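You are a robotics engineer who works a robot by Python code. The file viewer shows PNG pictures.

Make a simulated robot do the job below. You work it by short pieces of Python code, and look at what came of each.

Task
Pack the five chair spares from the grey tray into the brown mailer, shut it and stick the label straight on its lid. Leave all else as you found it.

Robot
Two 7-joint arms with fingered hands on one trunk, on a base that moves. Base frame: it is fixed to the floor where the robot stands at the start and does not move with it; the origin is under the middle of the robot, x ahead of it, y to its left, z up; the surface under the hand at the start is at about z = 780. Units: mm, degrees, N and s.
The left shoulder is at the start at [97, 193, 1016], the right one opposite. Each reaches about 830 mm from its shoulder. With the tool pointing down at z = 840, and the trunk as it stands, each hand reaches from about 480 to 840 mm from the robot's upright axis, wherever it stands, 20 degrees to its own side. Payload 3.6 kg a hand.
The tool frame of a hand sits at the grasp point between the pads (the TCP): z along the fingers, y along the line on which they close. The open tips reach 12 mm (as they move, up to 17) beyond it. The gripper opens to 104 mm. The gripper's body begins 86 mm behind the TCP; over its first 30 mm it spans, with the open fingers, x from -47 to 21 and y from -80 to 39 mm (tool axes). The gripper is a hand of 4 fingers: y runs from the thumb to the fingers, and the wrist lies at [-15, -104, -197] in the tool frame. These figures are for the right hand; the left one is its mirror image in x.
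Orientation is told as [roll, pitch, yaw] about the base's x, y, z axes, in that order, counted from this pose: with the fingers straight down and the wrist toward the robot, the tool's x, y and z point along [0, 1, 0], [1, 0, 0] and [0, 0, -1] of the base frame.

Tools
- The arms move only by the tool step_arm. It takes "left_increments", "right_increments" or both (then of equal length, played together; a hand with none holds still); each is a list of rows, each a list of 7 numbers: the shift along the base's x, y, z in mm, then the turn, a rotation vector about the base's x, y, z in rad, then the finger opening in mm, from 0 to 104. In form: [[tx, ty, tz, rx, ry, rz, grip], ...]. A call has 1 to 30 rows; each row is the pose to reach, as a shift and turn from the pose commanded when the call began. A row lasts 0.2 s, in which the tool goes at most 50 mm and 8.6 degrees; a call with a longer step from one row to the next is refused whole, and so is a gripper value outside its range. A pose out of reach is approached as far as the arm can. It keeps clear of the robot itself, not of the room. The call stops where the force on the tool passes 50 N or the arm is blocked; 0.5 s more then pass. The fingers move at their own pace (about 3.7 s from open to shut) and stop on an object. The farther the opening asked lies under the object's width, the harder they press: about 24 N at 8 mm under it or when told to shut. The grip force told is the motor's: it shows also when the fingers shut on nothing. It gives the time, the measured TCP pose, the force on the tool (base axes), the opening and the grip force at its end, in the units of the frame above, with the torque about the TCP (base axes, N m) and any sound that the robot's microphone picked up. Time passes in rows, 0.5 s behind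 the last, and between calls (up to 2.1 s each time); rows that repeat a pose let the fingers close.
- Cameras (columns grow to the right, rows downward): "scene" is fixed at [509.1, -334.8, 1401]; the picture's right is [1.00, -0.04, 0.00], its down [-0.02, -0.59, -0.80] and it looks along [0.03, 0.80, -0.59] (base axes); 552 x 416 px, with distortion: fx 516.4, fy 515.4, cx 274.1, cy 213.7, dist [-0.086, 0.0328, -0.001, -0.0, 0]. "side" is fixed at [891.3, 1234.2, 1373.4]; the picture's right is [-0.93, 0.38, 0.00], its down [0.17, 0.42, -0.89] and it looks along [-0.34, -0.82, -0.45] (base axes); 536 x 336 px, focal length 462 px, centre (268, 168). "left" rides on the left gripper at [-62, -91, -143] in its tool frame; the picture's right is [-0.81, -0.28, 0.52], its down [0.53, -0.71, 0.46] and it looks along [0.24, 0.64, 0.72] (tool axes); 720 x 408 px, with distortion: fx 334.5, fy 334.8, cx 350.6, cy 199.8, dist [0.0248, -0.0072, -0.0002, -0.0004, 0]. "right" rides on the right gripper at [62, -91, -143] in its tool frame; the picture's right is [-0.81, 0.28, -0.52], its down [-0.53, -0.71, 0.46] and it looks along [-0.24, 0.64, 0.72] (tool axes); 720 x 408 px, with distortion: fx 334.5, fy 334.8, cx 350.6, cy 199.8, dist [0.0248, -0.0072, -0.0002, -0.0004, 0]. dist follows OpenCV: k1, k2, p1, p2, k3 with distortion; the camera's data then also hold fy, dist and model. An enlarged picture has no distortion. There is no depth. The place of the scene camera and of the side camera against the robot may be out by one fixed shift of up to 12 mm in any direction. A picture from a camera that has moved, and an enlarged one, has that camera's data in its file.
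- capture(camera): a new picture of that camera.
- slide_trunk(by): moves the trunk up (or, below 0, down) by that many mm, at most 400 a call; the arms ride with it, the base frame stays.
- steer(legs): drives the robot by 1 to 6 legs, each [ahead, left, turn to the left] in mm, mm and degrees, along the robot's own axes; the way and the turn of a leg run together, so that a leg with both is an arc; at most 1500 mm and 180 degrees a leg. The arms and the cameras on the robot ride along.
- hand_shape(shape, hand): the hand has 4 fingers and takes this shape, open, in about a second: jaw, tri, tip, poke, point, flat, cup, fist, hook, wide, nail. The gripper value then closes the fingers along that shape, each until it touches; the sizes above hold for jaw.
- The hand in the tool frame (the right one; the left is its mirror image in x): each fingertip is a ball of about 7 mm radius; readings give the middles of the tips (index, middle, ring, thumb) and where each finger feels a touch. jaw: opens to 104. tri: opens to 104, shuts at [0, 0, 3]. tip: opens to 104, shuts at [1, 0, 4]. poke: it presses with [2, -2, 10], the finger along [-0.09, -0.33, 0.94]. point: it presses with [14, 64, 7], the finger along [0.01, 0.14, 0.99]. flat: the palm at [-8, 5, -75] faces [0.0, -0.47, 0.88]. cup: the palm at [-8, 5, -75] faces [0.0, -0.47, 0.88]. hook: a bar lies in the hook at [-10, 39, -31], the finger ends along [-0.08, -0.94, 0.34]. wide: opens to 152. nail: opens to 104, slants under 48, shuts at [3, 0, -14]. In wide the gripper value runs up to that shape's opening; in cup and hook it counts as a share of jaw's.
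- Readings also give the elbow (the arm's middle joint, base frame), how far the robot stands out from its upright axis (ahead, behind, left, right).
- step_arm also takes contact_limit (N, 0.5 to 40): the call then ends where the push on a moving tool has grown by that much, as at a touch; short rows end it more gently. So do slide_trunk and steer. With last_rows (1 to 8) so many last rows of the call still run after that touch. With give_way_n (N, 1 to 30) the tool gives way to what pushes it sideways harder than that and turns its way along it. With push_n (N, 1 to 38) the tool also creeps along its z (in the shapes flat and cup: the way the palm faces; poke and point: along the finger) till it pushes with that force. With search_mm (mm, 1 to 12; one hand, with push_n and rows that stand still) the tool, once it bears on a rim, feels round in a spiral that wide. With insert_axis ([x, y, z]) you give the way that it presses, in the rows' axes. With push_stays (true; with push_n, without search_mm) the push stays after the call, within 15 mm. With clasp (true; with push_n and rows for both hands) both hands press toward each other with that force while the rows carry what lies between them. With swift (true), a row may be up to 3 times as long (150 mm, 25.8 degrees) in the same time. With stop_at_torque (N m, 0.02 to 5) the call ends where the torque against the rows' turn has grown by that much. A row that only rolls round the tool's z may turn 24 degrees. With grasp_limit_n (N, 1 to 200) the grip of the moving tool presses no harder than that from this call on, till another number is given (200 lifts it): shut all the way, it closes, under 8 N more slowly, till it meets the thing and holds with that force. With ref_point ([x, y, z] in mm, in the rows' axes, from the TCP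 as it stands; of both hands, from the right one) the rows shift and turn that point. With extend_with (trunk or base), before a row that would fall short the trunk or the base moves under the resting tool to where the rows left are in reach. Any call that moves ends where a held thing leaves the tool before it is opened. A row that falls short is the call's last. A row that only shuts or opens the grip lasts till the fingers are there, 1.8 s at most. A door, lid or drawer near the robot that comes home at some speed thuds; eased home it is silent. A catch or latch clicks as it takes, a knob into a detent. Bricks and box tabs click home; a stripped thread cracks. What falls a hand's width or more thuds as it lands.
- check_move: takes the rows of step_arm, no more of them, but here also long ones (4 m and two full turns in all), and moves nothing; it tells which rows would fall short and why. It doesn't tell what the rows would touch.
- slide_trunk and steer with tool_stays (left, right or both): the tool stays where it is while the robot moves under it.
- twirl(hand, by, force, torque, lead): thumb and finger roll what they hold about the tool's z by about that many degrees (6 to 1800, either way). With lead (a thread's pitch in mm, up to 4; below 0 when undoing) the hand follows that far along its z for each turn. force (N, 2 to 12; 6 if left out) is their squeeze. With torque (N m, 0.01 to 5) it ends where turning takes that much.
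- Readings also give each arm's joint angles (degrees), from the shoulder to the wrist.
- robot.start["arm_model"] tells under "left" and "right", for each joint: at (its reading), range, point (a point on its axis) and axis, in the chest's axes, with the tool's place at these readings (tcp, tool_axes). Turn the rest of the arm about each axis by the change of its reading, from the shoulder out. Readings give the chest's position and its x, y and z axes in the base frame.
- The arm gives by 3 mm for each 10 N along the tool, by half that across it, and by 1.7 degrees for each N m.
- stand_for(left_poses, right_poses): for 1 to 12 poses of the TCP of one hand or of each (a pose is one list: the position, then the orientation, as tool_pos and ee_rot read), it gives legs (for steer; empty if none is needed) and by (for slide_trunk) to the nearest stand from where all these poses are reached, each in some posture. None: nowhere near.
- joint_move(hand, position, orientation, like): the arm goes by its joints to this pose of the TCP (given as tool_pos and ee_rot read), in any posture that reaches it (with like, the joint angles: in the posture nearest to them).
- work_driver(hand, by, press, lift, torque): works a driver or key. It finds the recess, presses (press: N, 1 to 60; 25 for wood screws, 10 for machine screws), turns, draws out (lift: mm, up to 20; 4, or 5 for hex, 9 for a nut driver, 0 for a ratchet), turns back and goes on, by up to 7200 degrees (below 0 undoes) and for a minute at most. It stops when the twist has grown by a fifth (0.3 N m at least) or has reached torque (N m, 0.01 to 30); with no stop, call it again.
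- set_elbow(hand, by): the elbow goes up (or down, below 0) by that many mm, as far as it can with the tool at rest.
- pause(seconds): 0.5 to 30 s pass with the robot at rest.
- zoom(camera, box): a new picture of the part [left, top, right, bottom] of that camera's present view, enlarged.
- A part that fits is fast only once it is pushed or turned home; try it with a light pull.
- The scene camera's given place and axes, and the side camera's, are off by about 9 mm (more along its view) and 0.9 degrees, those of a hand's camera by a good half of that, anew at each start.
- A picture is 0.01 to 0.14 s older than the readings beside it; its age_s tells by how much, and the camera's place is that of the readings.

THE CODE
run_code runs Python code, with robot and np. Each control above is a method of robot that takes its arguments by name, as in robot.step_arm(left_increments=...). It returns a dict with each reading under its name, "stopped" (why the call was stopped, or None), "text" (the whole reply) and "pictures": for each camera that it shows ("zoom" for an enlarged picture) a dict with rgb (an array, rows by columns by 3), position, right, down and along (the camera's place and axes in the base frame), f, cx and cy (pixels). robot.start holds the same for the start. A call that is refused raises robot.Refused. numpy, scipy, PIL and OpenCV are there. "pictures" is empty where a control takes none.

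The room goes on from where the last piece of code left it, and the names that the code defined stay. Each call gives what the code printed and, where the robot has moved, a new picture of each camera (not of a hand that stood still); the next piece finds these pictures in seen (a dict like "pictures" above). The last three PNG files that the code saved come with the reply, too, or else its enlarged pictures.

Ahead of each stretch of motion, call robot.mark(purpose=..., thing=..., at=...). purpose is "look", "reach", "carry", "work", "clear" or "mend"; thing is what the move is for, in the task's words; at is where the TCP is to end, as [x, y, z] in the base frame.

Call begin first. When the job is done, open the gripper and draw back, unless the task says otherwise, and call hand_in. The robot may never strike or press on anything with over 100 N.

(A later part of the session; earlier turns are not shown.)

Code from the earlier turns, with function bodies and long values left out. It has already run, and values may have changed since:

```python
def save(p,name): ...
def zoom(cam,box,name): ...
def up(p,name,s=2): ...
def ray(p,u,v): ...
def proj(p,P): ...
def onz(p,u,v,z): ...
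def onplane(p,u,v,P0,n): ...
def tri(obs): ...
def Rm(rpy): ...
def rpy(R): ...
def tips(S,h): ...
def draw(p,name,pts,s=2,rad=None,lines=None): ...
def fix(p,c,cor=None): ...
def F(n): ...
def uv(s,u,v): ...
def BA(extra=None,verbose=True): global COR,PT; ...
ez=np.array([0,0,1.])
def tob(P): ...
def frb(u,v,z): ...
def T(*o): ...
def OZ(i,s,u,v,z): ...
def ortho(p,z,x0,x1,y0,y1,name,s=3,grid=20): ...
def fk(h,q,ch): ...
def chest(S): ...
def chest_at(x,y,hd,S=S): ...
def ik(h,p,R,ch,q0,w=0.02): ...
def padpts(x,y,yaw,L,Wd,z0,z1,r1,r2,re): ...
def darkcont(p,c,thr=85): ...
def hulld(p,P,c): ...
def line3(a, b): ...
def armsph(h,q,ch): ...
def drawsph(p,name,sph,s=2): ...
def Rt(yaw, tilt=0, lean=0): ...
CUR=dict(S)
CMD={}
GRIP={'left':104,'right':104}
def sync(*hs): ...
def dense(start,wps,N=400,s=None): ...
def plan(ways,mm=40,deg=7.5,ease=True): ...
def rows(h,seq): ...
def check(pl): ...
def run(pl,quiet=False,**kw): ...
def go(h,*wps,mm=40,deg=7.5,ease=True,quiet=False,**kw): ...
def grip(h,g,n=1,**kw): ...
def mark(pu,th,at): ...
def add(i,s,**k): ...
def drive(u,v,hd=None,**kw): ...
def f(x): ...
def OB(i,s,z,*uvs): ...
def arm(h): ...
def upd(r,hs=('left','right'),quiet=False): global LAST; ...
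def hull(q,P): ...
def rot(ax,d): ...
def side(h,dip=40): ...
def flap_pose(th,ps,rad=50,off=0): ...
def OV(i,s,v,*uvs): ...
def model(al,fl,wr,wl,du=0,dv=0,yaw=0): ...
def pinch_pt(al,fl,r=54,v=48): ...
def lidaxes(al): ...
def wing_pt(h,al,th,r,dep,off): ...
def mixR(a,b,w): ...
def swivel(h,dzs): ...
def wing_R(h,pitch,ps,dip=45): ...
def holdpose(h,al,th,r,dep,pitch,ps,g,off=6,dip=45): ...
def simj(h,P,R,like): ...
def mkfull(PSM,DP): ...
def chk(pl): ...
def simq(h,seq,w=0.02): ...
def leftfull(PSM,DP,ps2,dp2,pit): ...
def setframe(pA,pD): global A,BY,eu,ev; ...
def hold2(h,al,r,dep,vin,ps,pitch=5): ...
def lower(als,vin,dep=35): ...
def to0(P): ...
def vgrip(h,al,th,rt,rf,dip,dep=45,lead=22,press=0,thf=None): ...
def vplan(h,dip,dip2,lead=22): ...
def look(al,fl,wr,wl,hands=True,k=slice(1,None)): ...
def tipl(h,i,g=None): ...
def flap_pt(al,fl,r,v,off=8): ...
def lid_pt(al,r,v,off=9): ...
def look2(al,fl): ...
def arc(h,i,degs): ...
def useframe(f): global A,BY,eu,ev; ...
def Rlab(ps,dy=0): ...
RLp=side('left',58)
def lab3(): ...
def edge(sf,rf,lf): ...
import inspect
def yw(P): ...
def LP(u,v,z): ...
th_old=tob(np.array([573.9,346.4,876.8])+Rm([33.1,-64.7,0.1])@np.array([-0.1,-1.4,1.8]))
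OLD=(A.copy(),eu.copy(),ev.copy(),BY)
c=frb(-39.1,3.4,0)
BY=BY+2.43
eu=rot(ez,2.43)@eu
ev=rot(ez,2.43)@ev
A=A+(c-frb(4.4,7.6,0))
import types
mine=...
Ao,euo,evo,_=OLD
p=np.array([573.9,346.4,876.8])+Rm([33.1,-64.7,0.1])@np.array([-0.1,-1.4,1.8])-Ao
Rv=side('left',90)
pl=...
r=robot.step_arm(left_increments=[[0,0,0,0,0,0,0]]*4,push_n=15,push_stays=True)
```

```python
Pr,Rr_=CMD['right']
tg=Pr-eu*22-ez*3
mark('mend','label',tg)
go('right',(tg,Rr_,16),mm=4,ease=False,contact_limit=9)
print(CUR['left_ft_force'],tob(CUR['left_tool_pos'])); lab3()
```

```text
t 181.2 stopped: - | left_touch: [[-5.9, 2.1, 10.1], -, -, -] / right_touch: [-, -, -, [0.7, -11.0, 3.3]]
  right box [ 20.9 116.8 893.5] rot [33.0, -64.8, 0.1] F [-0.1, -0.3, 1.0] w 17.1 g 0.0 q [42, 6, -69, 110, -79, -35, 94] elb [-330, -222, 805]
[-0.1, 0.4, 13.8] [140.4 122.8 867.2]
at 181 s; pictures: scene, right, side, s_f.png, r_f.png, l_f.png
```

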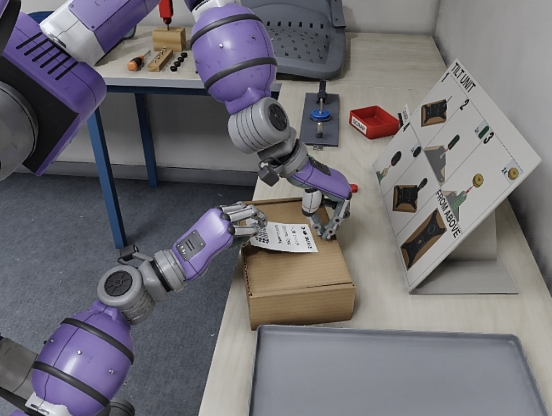

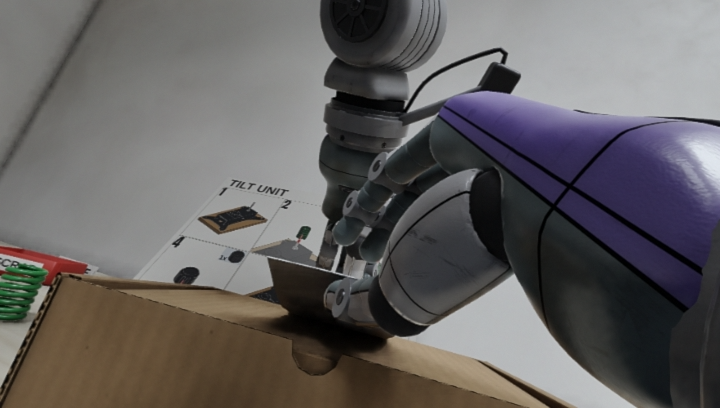

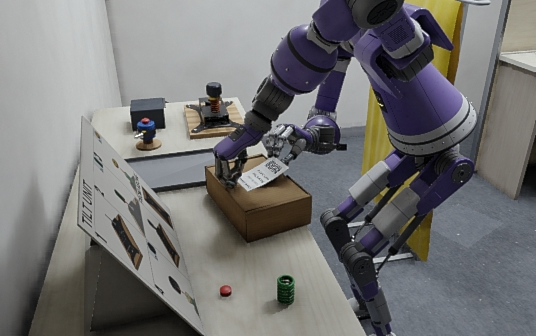

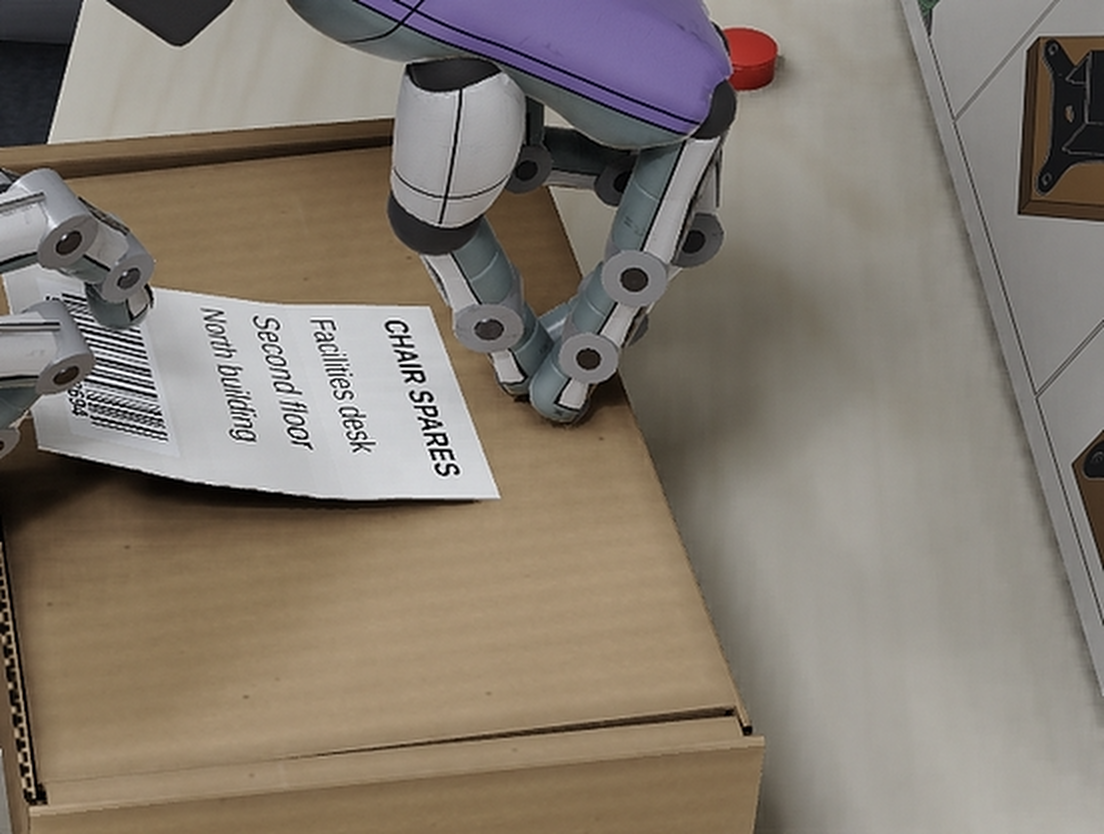

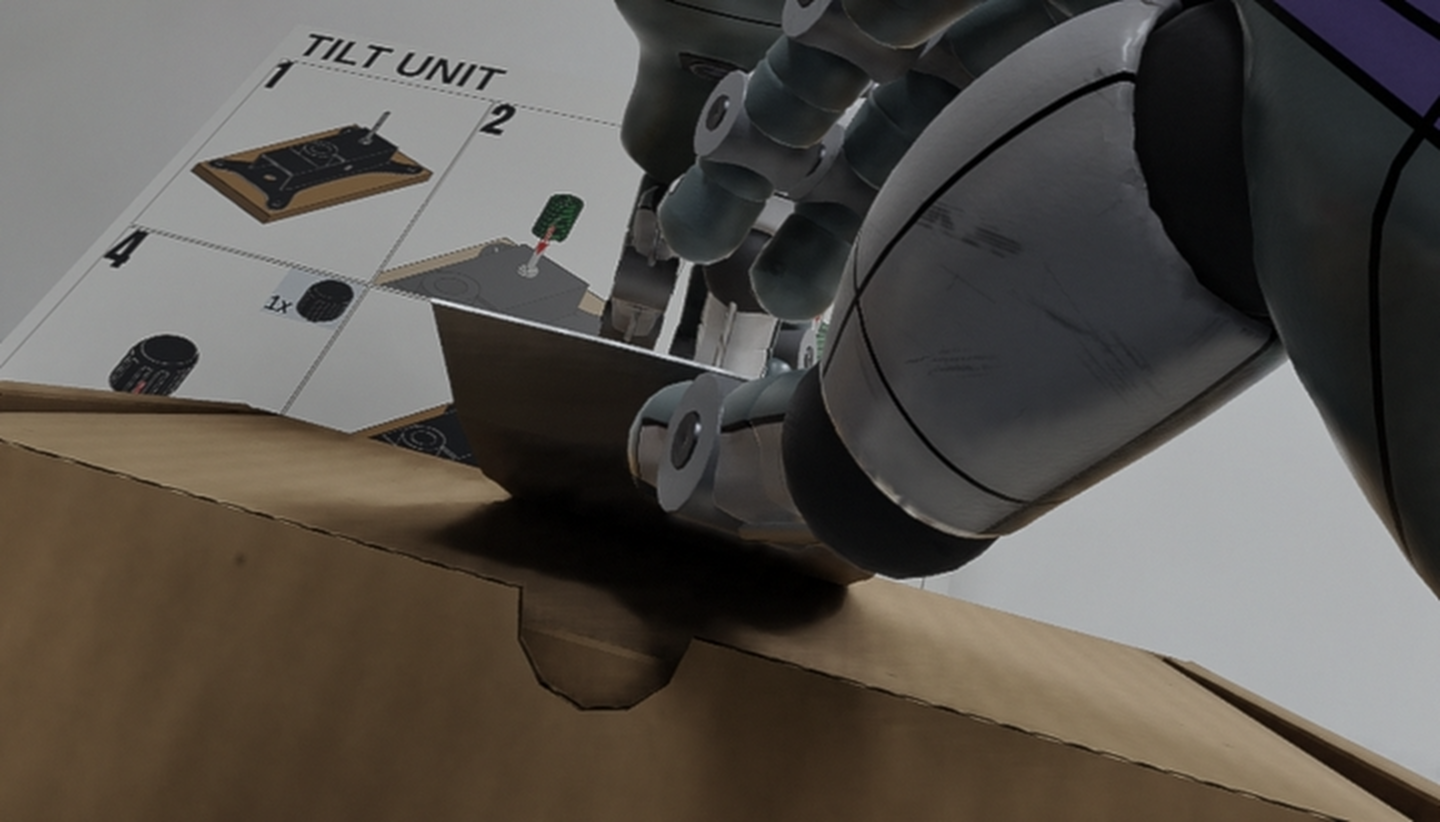

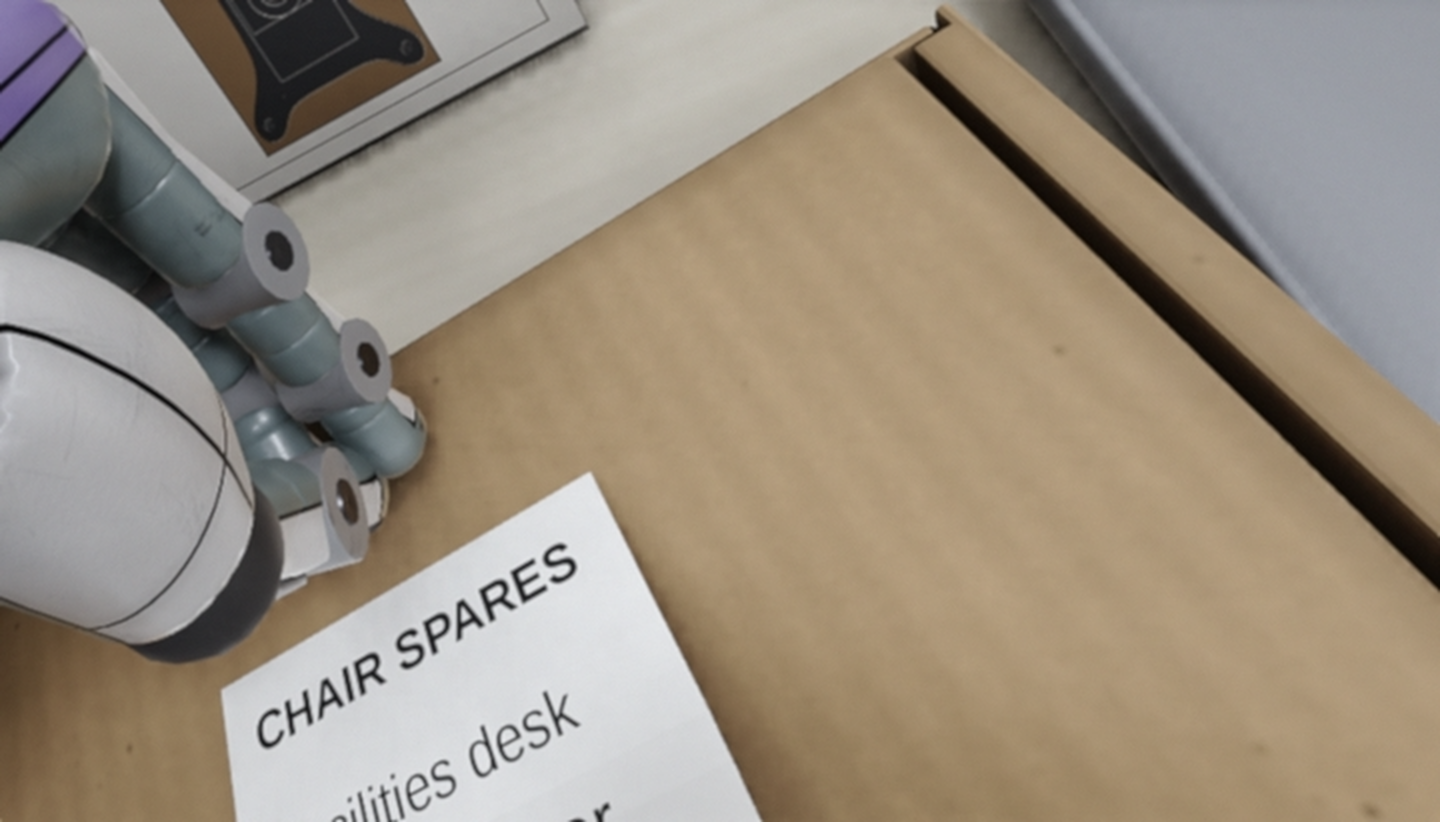

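```python
for s_,l_ in (((489,692),(1059,350)),((600,438),(436,381)),((246,696),(1371,811))): print('lid',T(('s_f',2,*s_),('l_f',2,*l_))[1:])
fl=T(('s_f',2,430,306),('l_f',2,221,690)); fr=T(('s_f',2,500,498),('l_f',2,590,472)); print(fl[1:],fr[1:],yw([fl[1],fr[1]]))
print('thumb contact',tob(np.array(CUR['right_tool_pos'])+Rm(CUR['right_ee_rot'])@np.array([0.7,-11,3.3])))
print(CUR['left_fingertips'],CUR['right_fingertips'])
zoom('scene',[225,190,345,280],'s_g'); draw(F('s_g'),'s_g',[],s=2)
zoom('side',[215,125,325,205],'d_g'); draw(F('d_g'),'d_g',[],s=2)
zoom('right',[255,245,405,350],'r_g'); draw(F('r_g'),'r_g',[],s=2)
```

```text
lid (array([107.1,  23.5, 852. ]), array([0.3, 0.3]))
lid (array([152.2, 106.6, 853.1]), array([0.7, 0.7]))
lid (array([ 53.3,  31.7, 850.4]), array([0.2, 0.2]))
(array([121.7, 166.3, 851.7]), array([0.5, 0.5])) (array([123.5,  88.6, 852.3]), array([0.5, 0.5])) 1.395598583707911
thumb contact [ 18.6 119.4 882.5]
[[-9.2, -0.2, 2.9], [10.5, 2.6, 2.5], [24.9, -6.0, -61.1], [0.9, -4.4, 1.1]] [[9.0, 15.2, 4.5], [-8.7, 15.7, 3.9], [-25.7, -7.2, -55.8], [0.3, -20.0, 2.9]]
at 181 s; pictures: s_g.png, d_g.png, r_g.png
```

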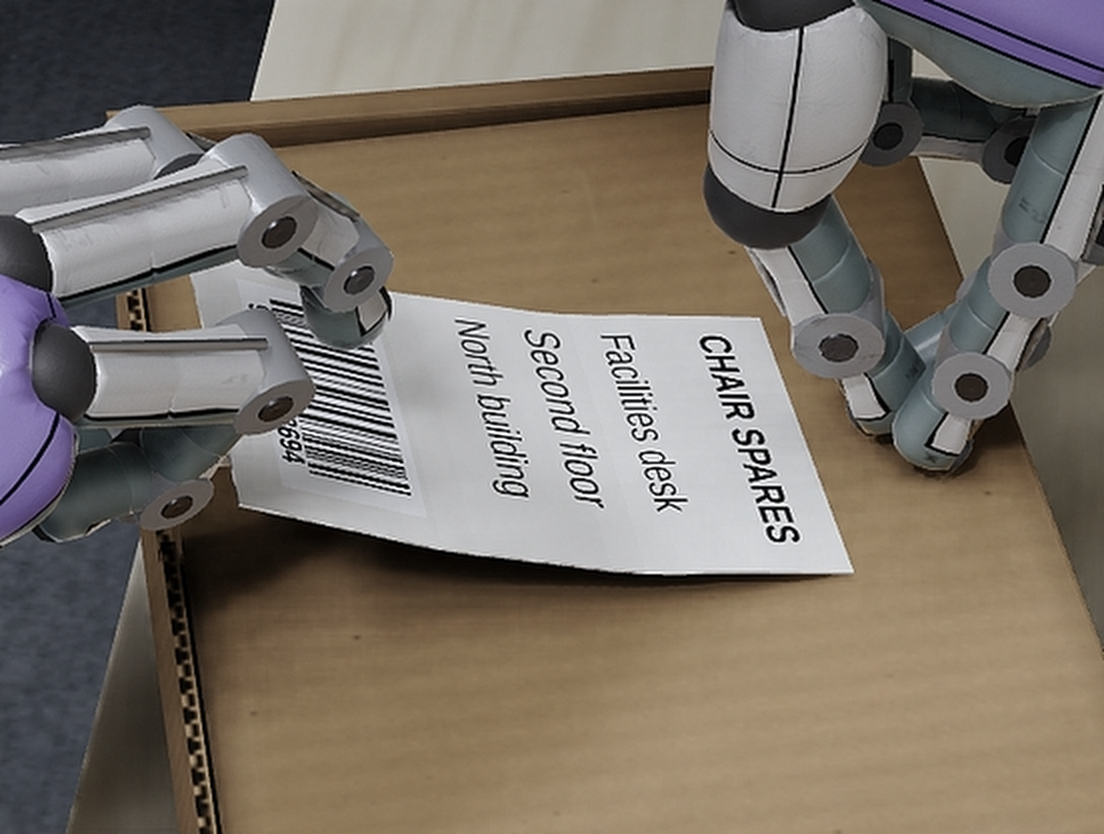

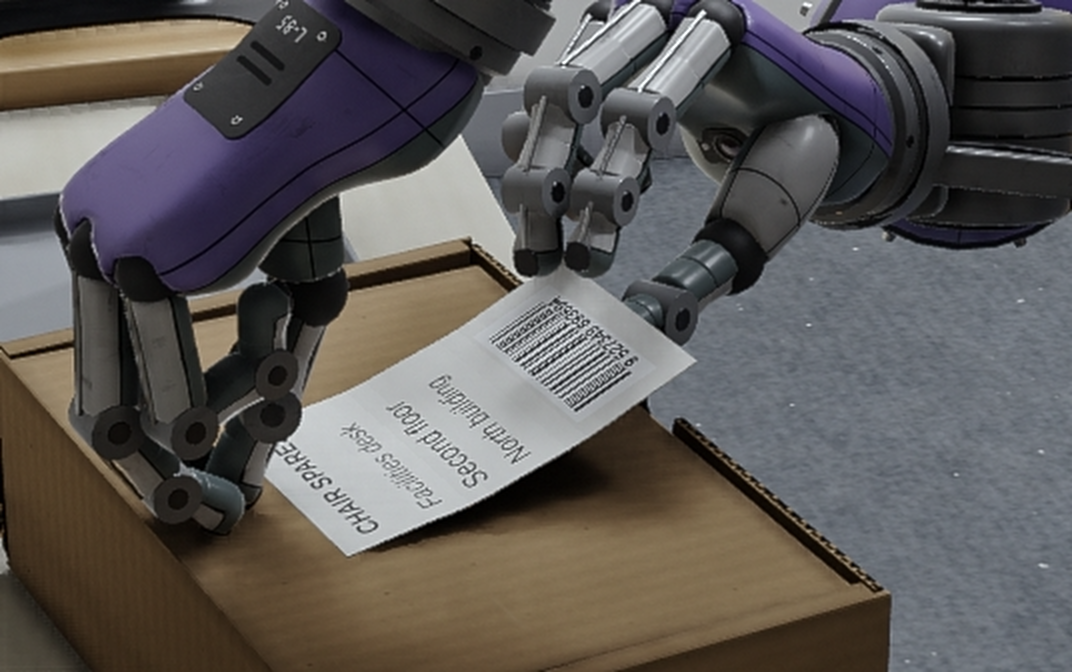

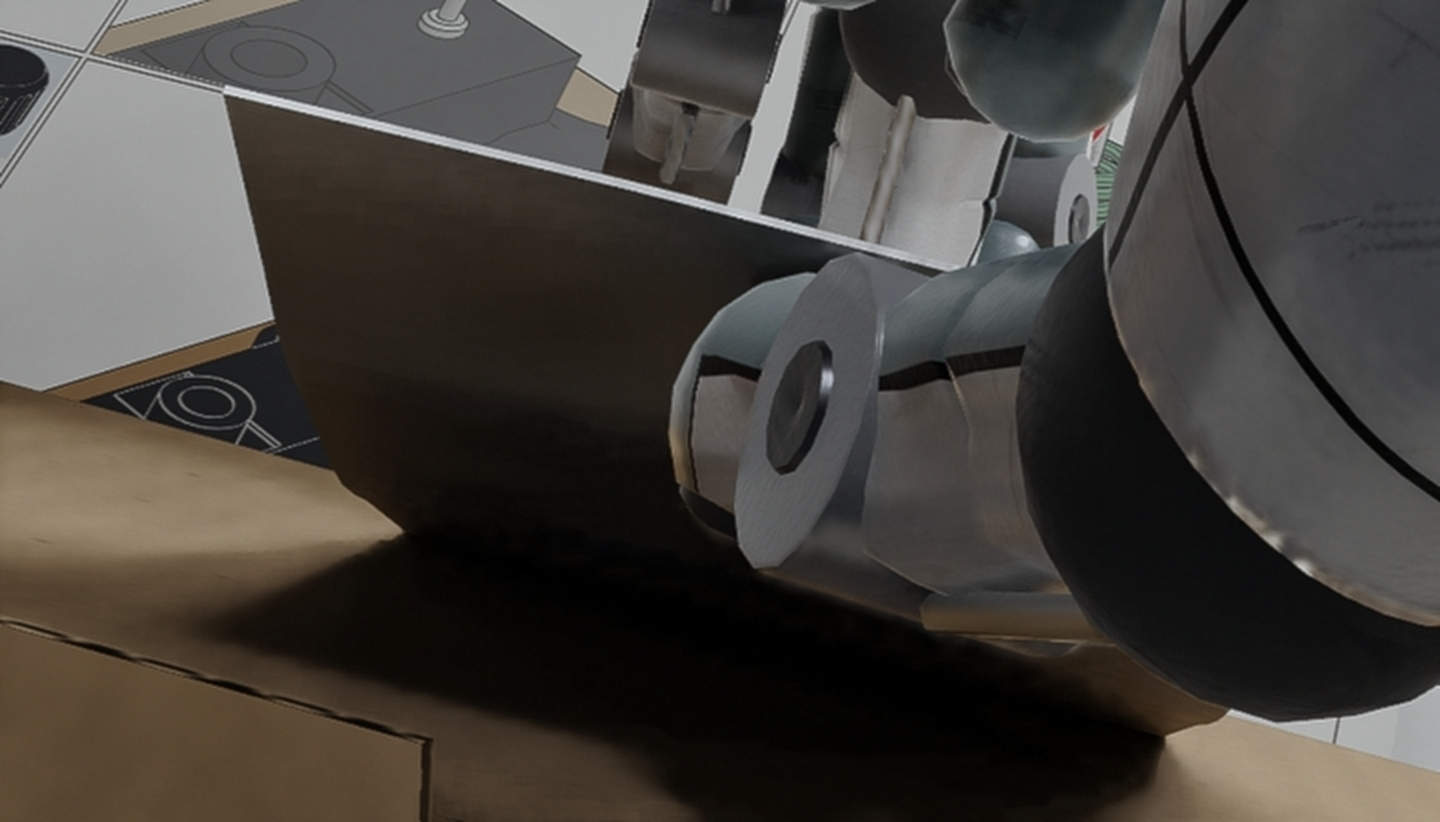

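```python
a=OB('l_f',2,853,(221,690),(590,472)); print('l lab',a,yw(a))
a=OB('l_f',2,854,(395,353),(891,57)); print('l lid',a,yw(a))
a=OB('s_g',2,853,(761,318),(854,573)); print('s lab',a,yw(a))
a=OB('s_g',2,854,(917,160),(1103,648)); print('s lid',a,yw(a))
print('fl',T(('s_g',2,761,318),('d_g',2,348,555),('l_f',2,221,690))[1:])
print('nl',T(('d_g',2,696,361),('r_g',2,224,90))[1:])
print('nl on scene',OB('s_g',2,885,(238,507),(191,275)), yw(OB('s_g',2,885,(191,275),(238,507))))
print('side walls',OB('s_g',2,856,(110,112),(712,68)),OB('s_f',2,856,(30,812),(763,738)))
print('side cam',OB('d_g',2,853,(348,555),(266,470)),yw(OB('d_g',2,853,(348,555),(266,470))))
```

```text
l lab [[121.6 165.7 853. ]
 [123.8  88.6 853. ]] 1.6056802454076065
l lid [[162.4 112.1 854. ]
 [160.5  11.8 854. ]] -1.0924254900954107
s lab [[120.9 163.8 853. ]
 [122.9  87.3 853. ]] 1.4933168865469033
s lid [[161.6 209.4 854. ]
 [161.6  60.  854. ]] -0.015139592172796099
fl (array([120.4, 162.8, 855.3]), array([1.2, 0.4, 1.1]))
nl (array([ 10.7, 158.3, 886. ]), array([0.4, 0.4]))
nl on scene [[ 12.7  82.9 885. ]
 [ 11.1 150.5 885. ]] 1.376936136521664
side walls [[  2.8 247.  856. ]
 [126.4 244.8 856. ]] [[  1.2  -2.8 856. ]
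 [162.   -3.5 856. ]]
side cam [[118.5 158.6 853. ]
 [118.7 104.5 853. ]] 0.16664222181078836
at 181 s; pictures: none, as the robot has not moved
```

```python
sync('left'); GRIP['left']=0
Rv=side('left',87)
Pr,Rr_=CMD['right']; Rn=rot(ez,-2)@Rr_; tg=Pr+eu*15+ev*3.7-ez*2.5
L=[(frb(140,123,876),mixR(CMD['left'][1],Rv,.3),0),(frb(137,123,886),mixR(CMD['left'][1],Rv,.6),0),(frb(130,124,888),Rv,0),(frb(123,125,886),Rv,0),(frb(120,125,883),Rv,0),(frb(119,125,881),Rv,0)]
Rg=[(Pr+(tg-Pr)*k,mixR(Rr_,Rn,k),16) for k in (0,.08,.33,.62,.87,1)]
pl={'left':L,'right':Rg}; c_=chk(pl); print(c_)
if 'every row is in reach' in c_:
    mark('mend','label',tg); run(pl); lab3()
```

```text
every row is in reach
t 183.6 stopped: - | right_touch: [-, -, -, [0.1, -11.3, 2.6]]
  left box [117.  125.9 873.2] rot [-2.4, 0.7, 5.3] F [0.3, 0.1, 0.5] w 1.8 g 5.6 q [-9, 133, 18, 128, 49, -45, 108] elb [-82, 345, 1262]
  right box [ 35.2 119.4 890.8] rot [33.1, -64.7, -1.7] F [0.7, -0.2, 0.0] w 17.0 g 0.1 q [43, 3, -68, 106, -81, -36, 96] elb [-326, -212, 810]
  OFF left [119. 125. 881.]
at 184 s; pictures: scene, right, left, side, s_f.png, r_f.png, l_f.png
```

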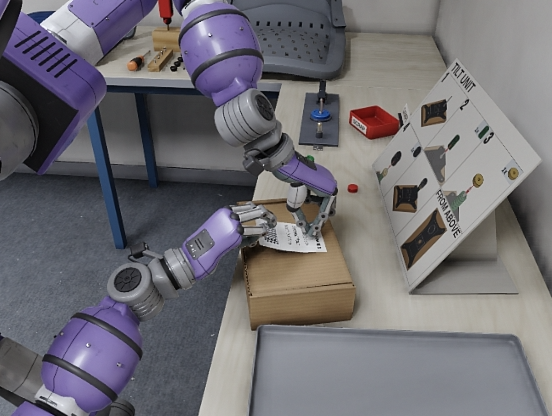

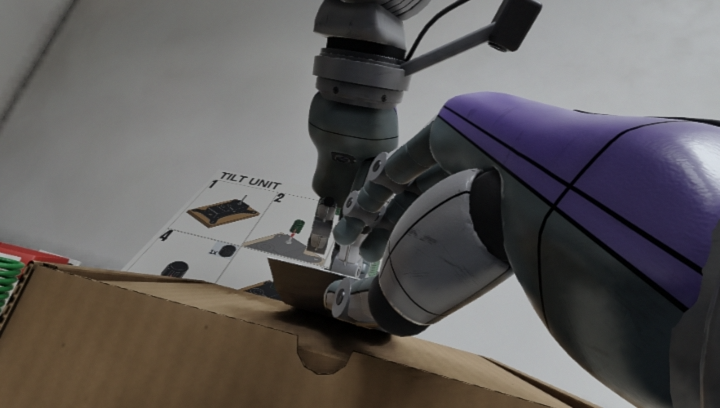

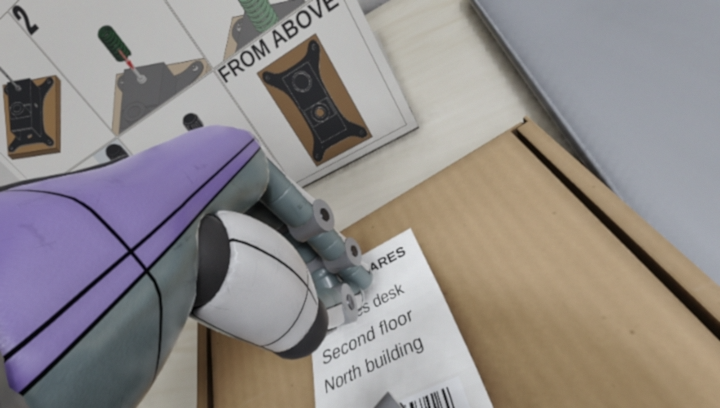

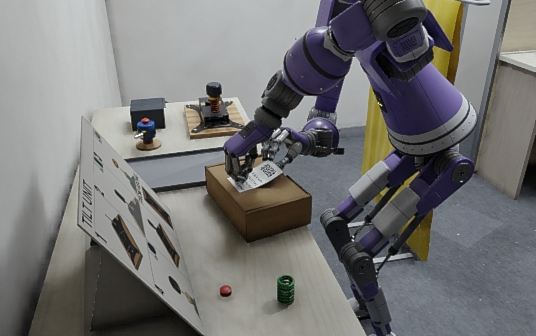

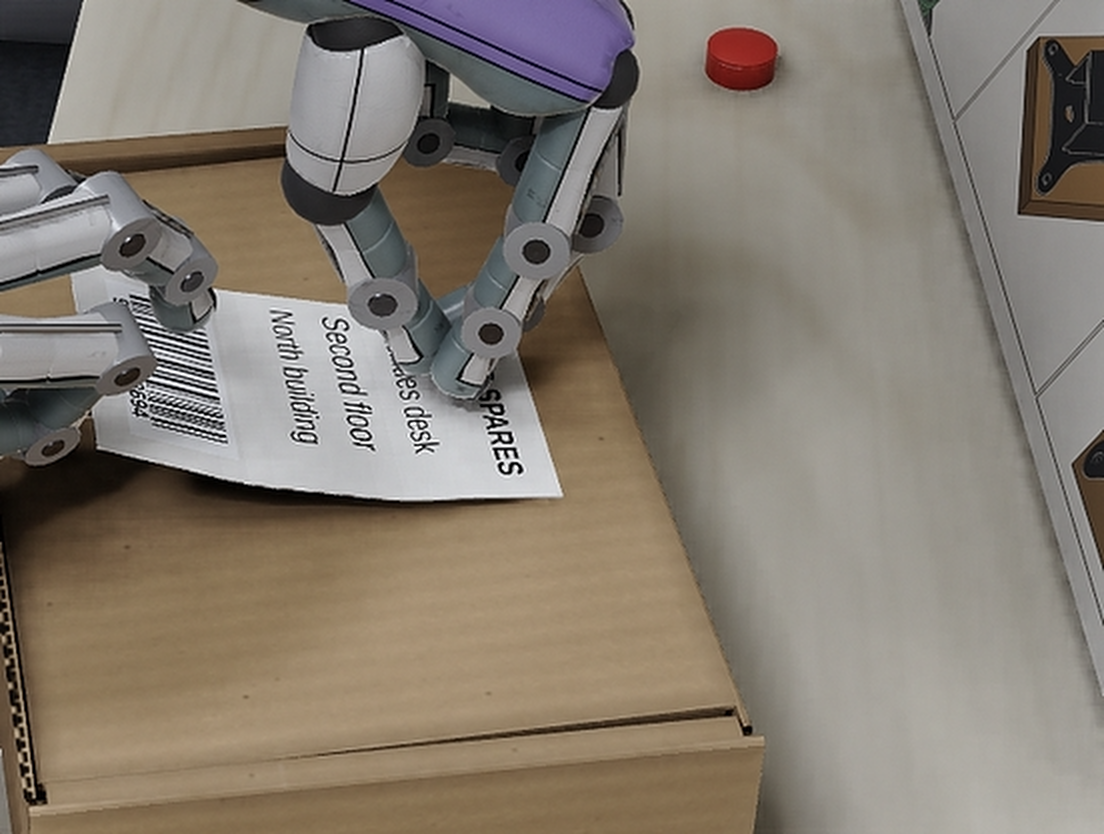

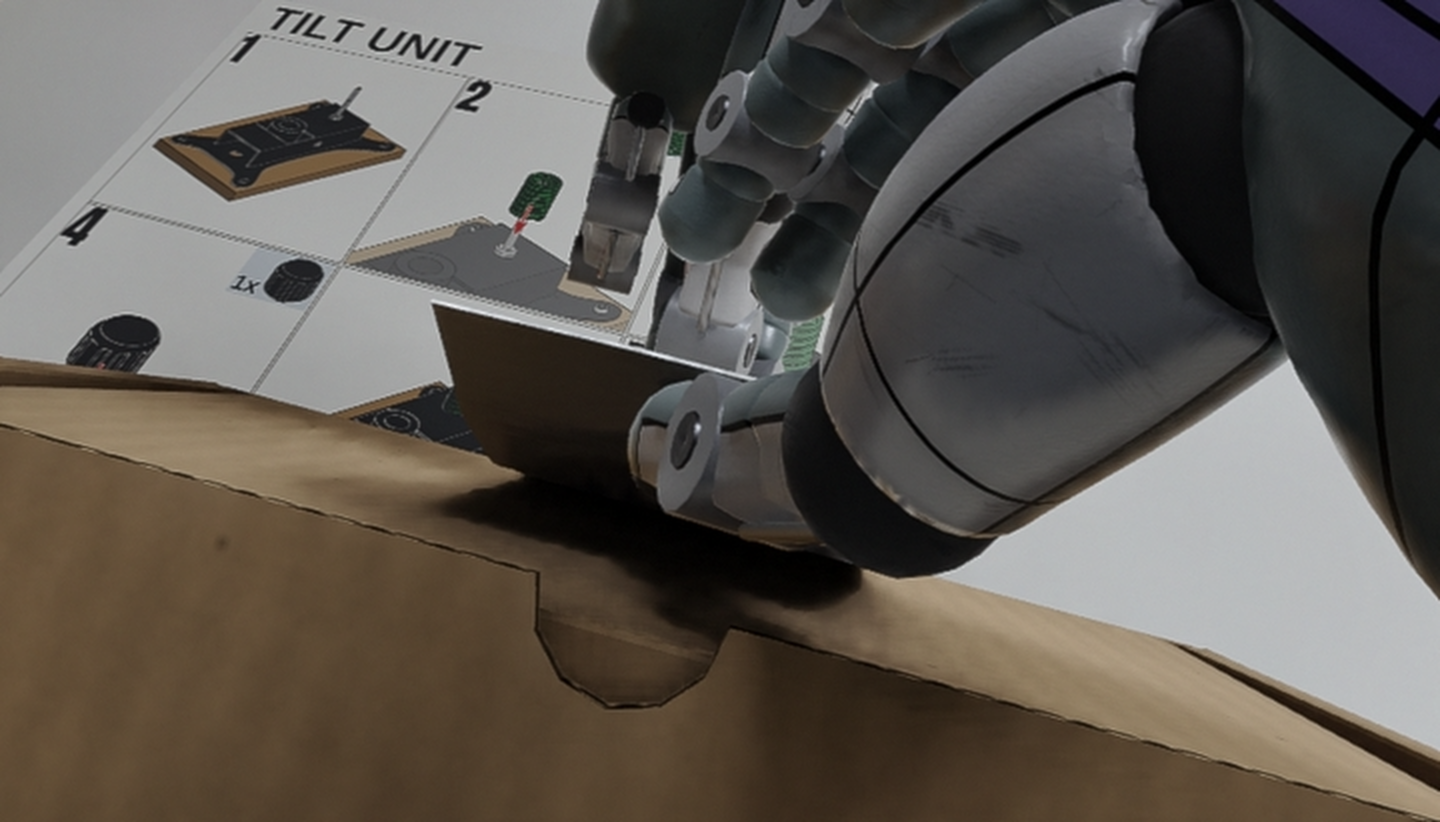

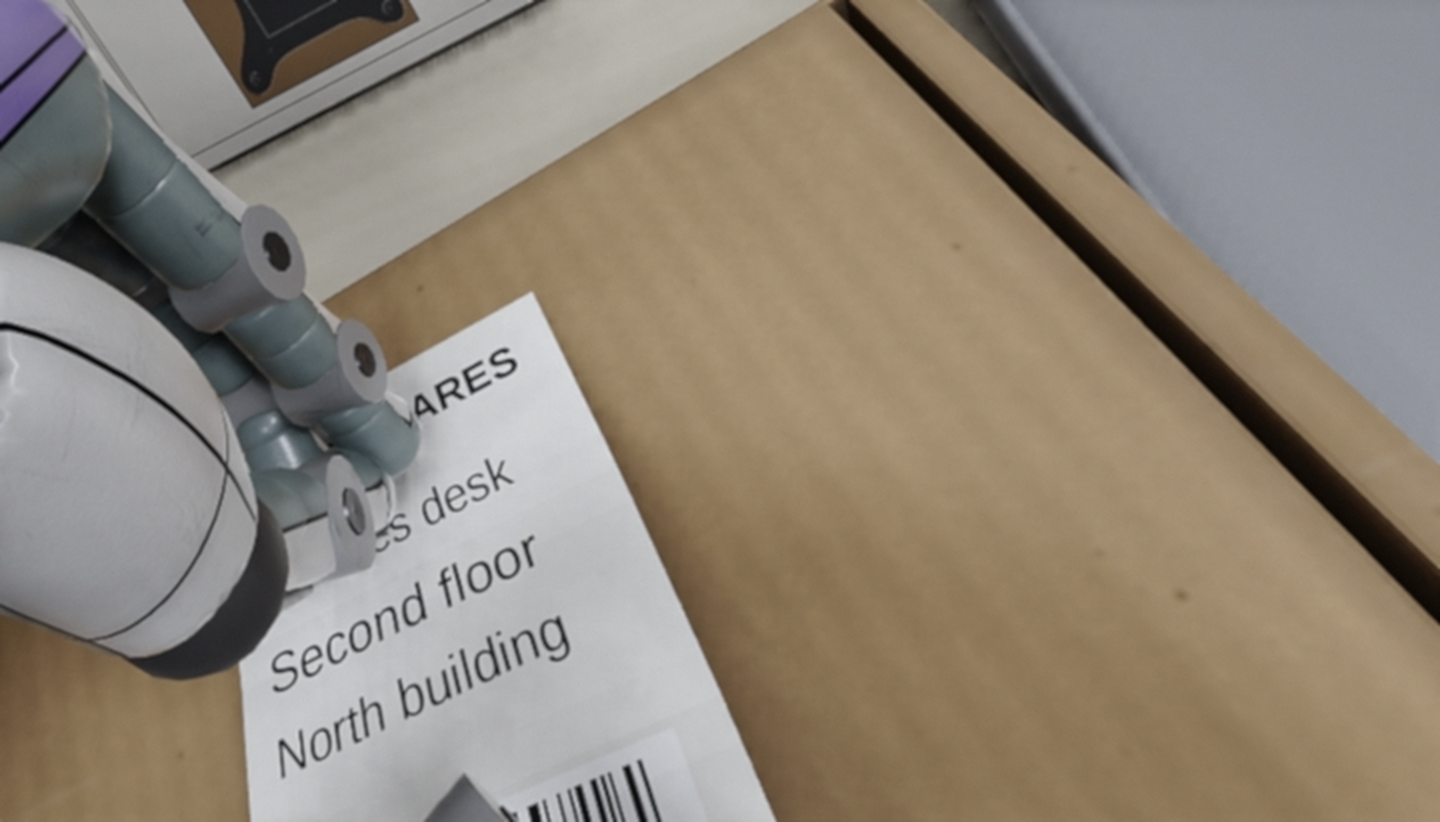

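```python
a=OB('l_f',2,854,(390,371),(532,292)); print('l lab',a,yw(a))
a=OB('l_f',2,854,(326,302),(826,5)); print('l lid',a,yw(a))
a=OB('s_f',2,854,(518,349),(563,496)); print('s lab',a,yw(a))
fr=T(('s_f',2,563,496),('l_f',2,532,292)); print(fr[1:])
zoom('scene',[235,200,355,290],'s_g'); draw(F('s_g'),'s_g',[],s=2)
zoom('side',[215,135,305,205],'d_g'); draw(F('d_g'),'d_g',[],s=2)
```

```text
l lab [[139.3 118.4 854. ]
 [138.5  86.3 854. ]] -1.3300816253671042
l lid [[162.  126.3 854. ]
 [160.4  11.9 854. ]] -0.8279464877749343
s lab [[139.  142.3 854. ]
 [137.5  84.9 854. ]] -1.4412494563909826
(array([138.3,  86.3, 853.3]), array([0.6, 0.6]))
at 184 s; pictures: s_g.png, d_g.png
```

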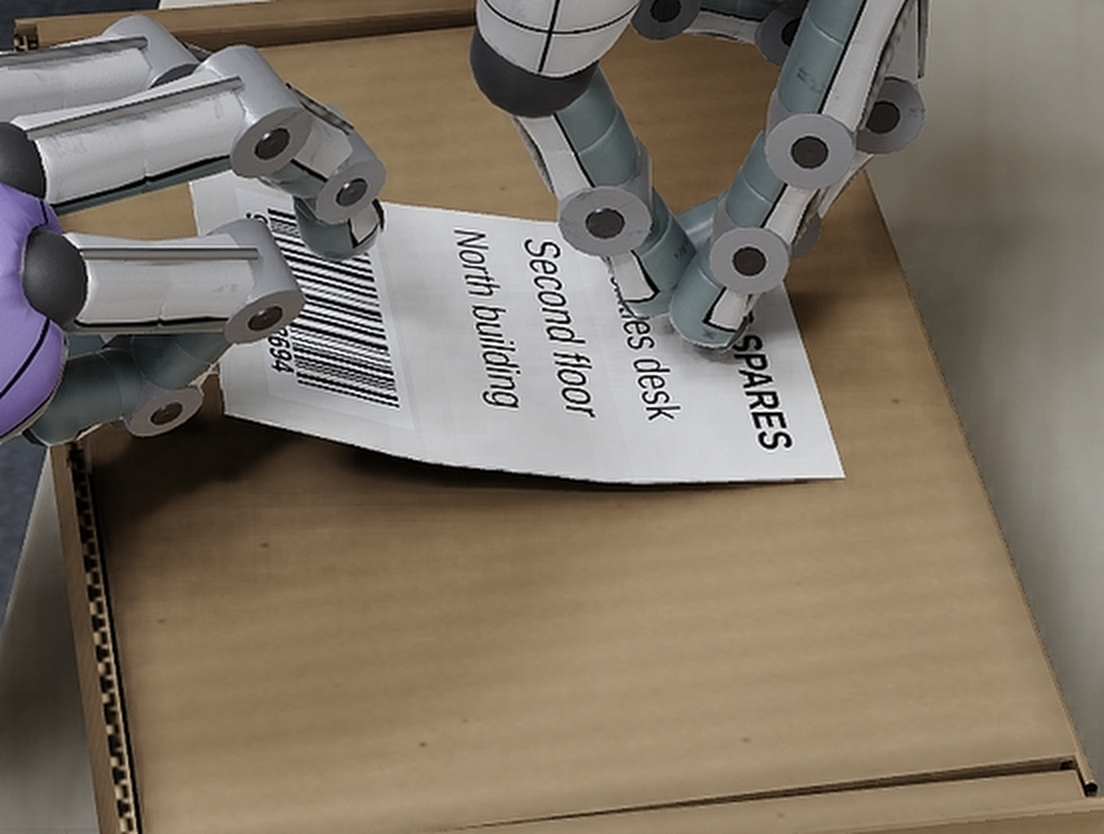

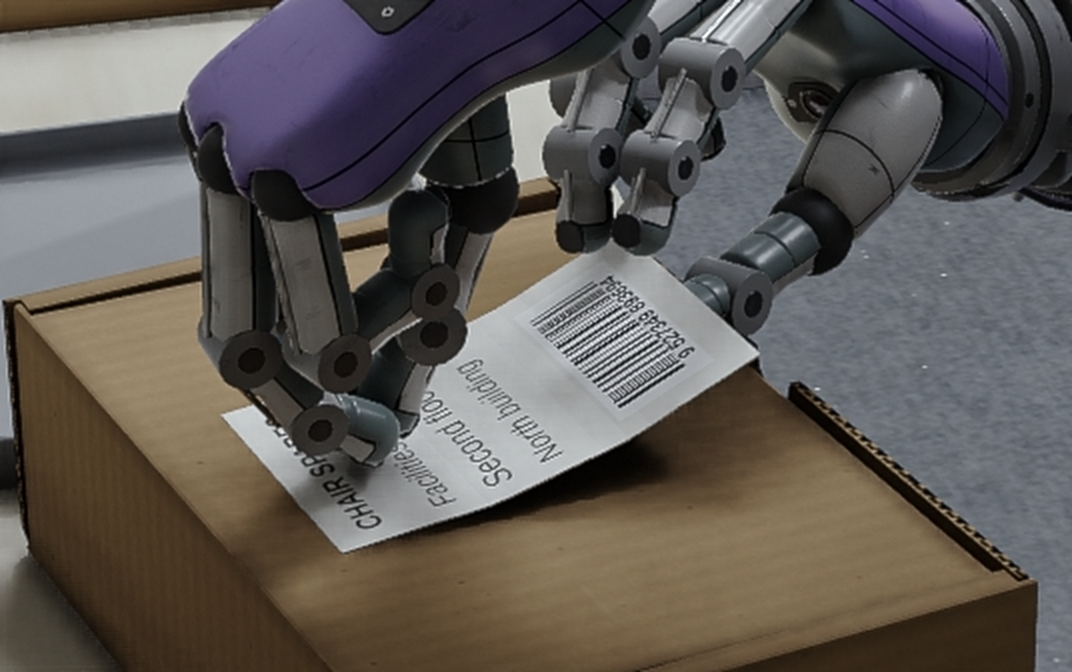

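```python
a=OB('d_g',2,854,(342,552),(221,415)); print('d lab',a,yw(a))
a=OB('d_g',2,854,(328,671),(30,315)); print('d lid',a,yw(a))
a=OB('s_g',2,854,(786,290),(845,478)); print('s lab',a,yw(a))
a=OB('s_g',2,854,(868,180),(1083,750)); print('s lid',a,yw(a))
print('fl',OB('d_g',2,854,(342,552)),'nl',T(('d_g',2,760,352),('r_f',2,432,302))[1:])
print(arm('left')[-3:])
```

```text
d lab [[137.5 157.7 854. ]
 [136.3  81.9 854. ]] -0.8789869157073865
d lid [[162.  204.5 854. ]
 [158.9   8.  854. ]] -0.893489809566361
s lab [[138.6 139.7 854. ]
 [137.5  84.7 854. ]] -1.1583184294973106
s lid [[161.7 171.4 854. ]
 [161.3  10.5 854. ]] -0.15193899577380077
fl [[137.5 157.7 854. ]] nl (array([ 27.5, 161.3, 881.8]), array([0.4, 0.4]))
[[  48.7  147.3 1027.5   42. ]
 [  74.7  145.9  992.    34. ]
 [  97.5  144.6  961.    32. ]]
at 184 s; pictures: none, as the robot has not moved
```

```python
mark('work','label',frb(117,125,865))
r=robot.step_arm(left_increments=[[0,0,0,0,0,0,0]]*6,push_n=17,push_stays=True); upd(r,('left',),False)
Pr,Rr_=CMD['right']; tg=Pr-eu*15+ez*1; Rn=rot(ev,10)@Rr_
pl=plan({'right':[(tg,Rn,16)]},mm=3,deg=2.5,ease=False); c_=chk(pl); print(c_)
if 'every row is in reach' in c_ and CUR['left_ft_force'][2]>11:
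    mark('clear','label',tg); run(pl,contact_limit=12)
print(CUR['left_ft_force'],tob(CUR['left_tool_pos']))
zoom('scene',[235,200,355,290],'s_g'); draw(F('s_g'),'s_g',[],s=2)
zoom('side',[215,135,305,205],'d_g'); draw(F('d_g'),'d_g',[],s=2)
zoom('right',[220,170,480,408],'r_f'); draw(F('r_f'),'r_f',[],s=2)
```

```text
t 185.0 stopped: - | left_touch: [[-5.8, -0.6, 7.9], -, -, -] / right_touch: [-, -, -, [-0.4, -10.5, 3.8]]
  left box [121.  124.2 864. ] rot [-2.5, 0.1, 5.3] F [1.19, 1.41, 10.92] w 0.0 g 14.3 q [-12, 133, 19, 127, 47, -45, 110] elb [-77, 344, 1252]
every row is in reach
t 186.7 stopped: - | left_touch: [[-4.7, -1.8, 7.3], -, -, -]
  right box [ 19.2 122.4 892. ] rot [31.0, -54.6, -0.1] F [0.4, 0.3, -0.1] w 15.3 g 0.0 q [42, 2, -68, 114, -59, -42, 76] elb [-329, -205, 805]
[0.6, 2.2, 16.4] [120.9 124.2 864. ]
at 187 s; pictures: scene, right, left, side, s_g.png, d_g.png, r_f.png
```

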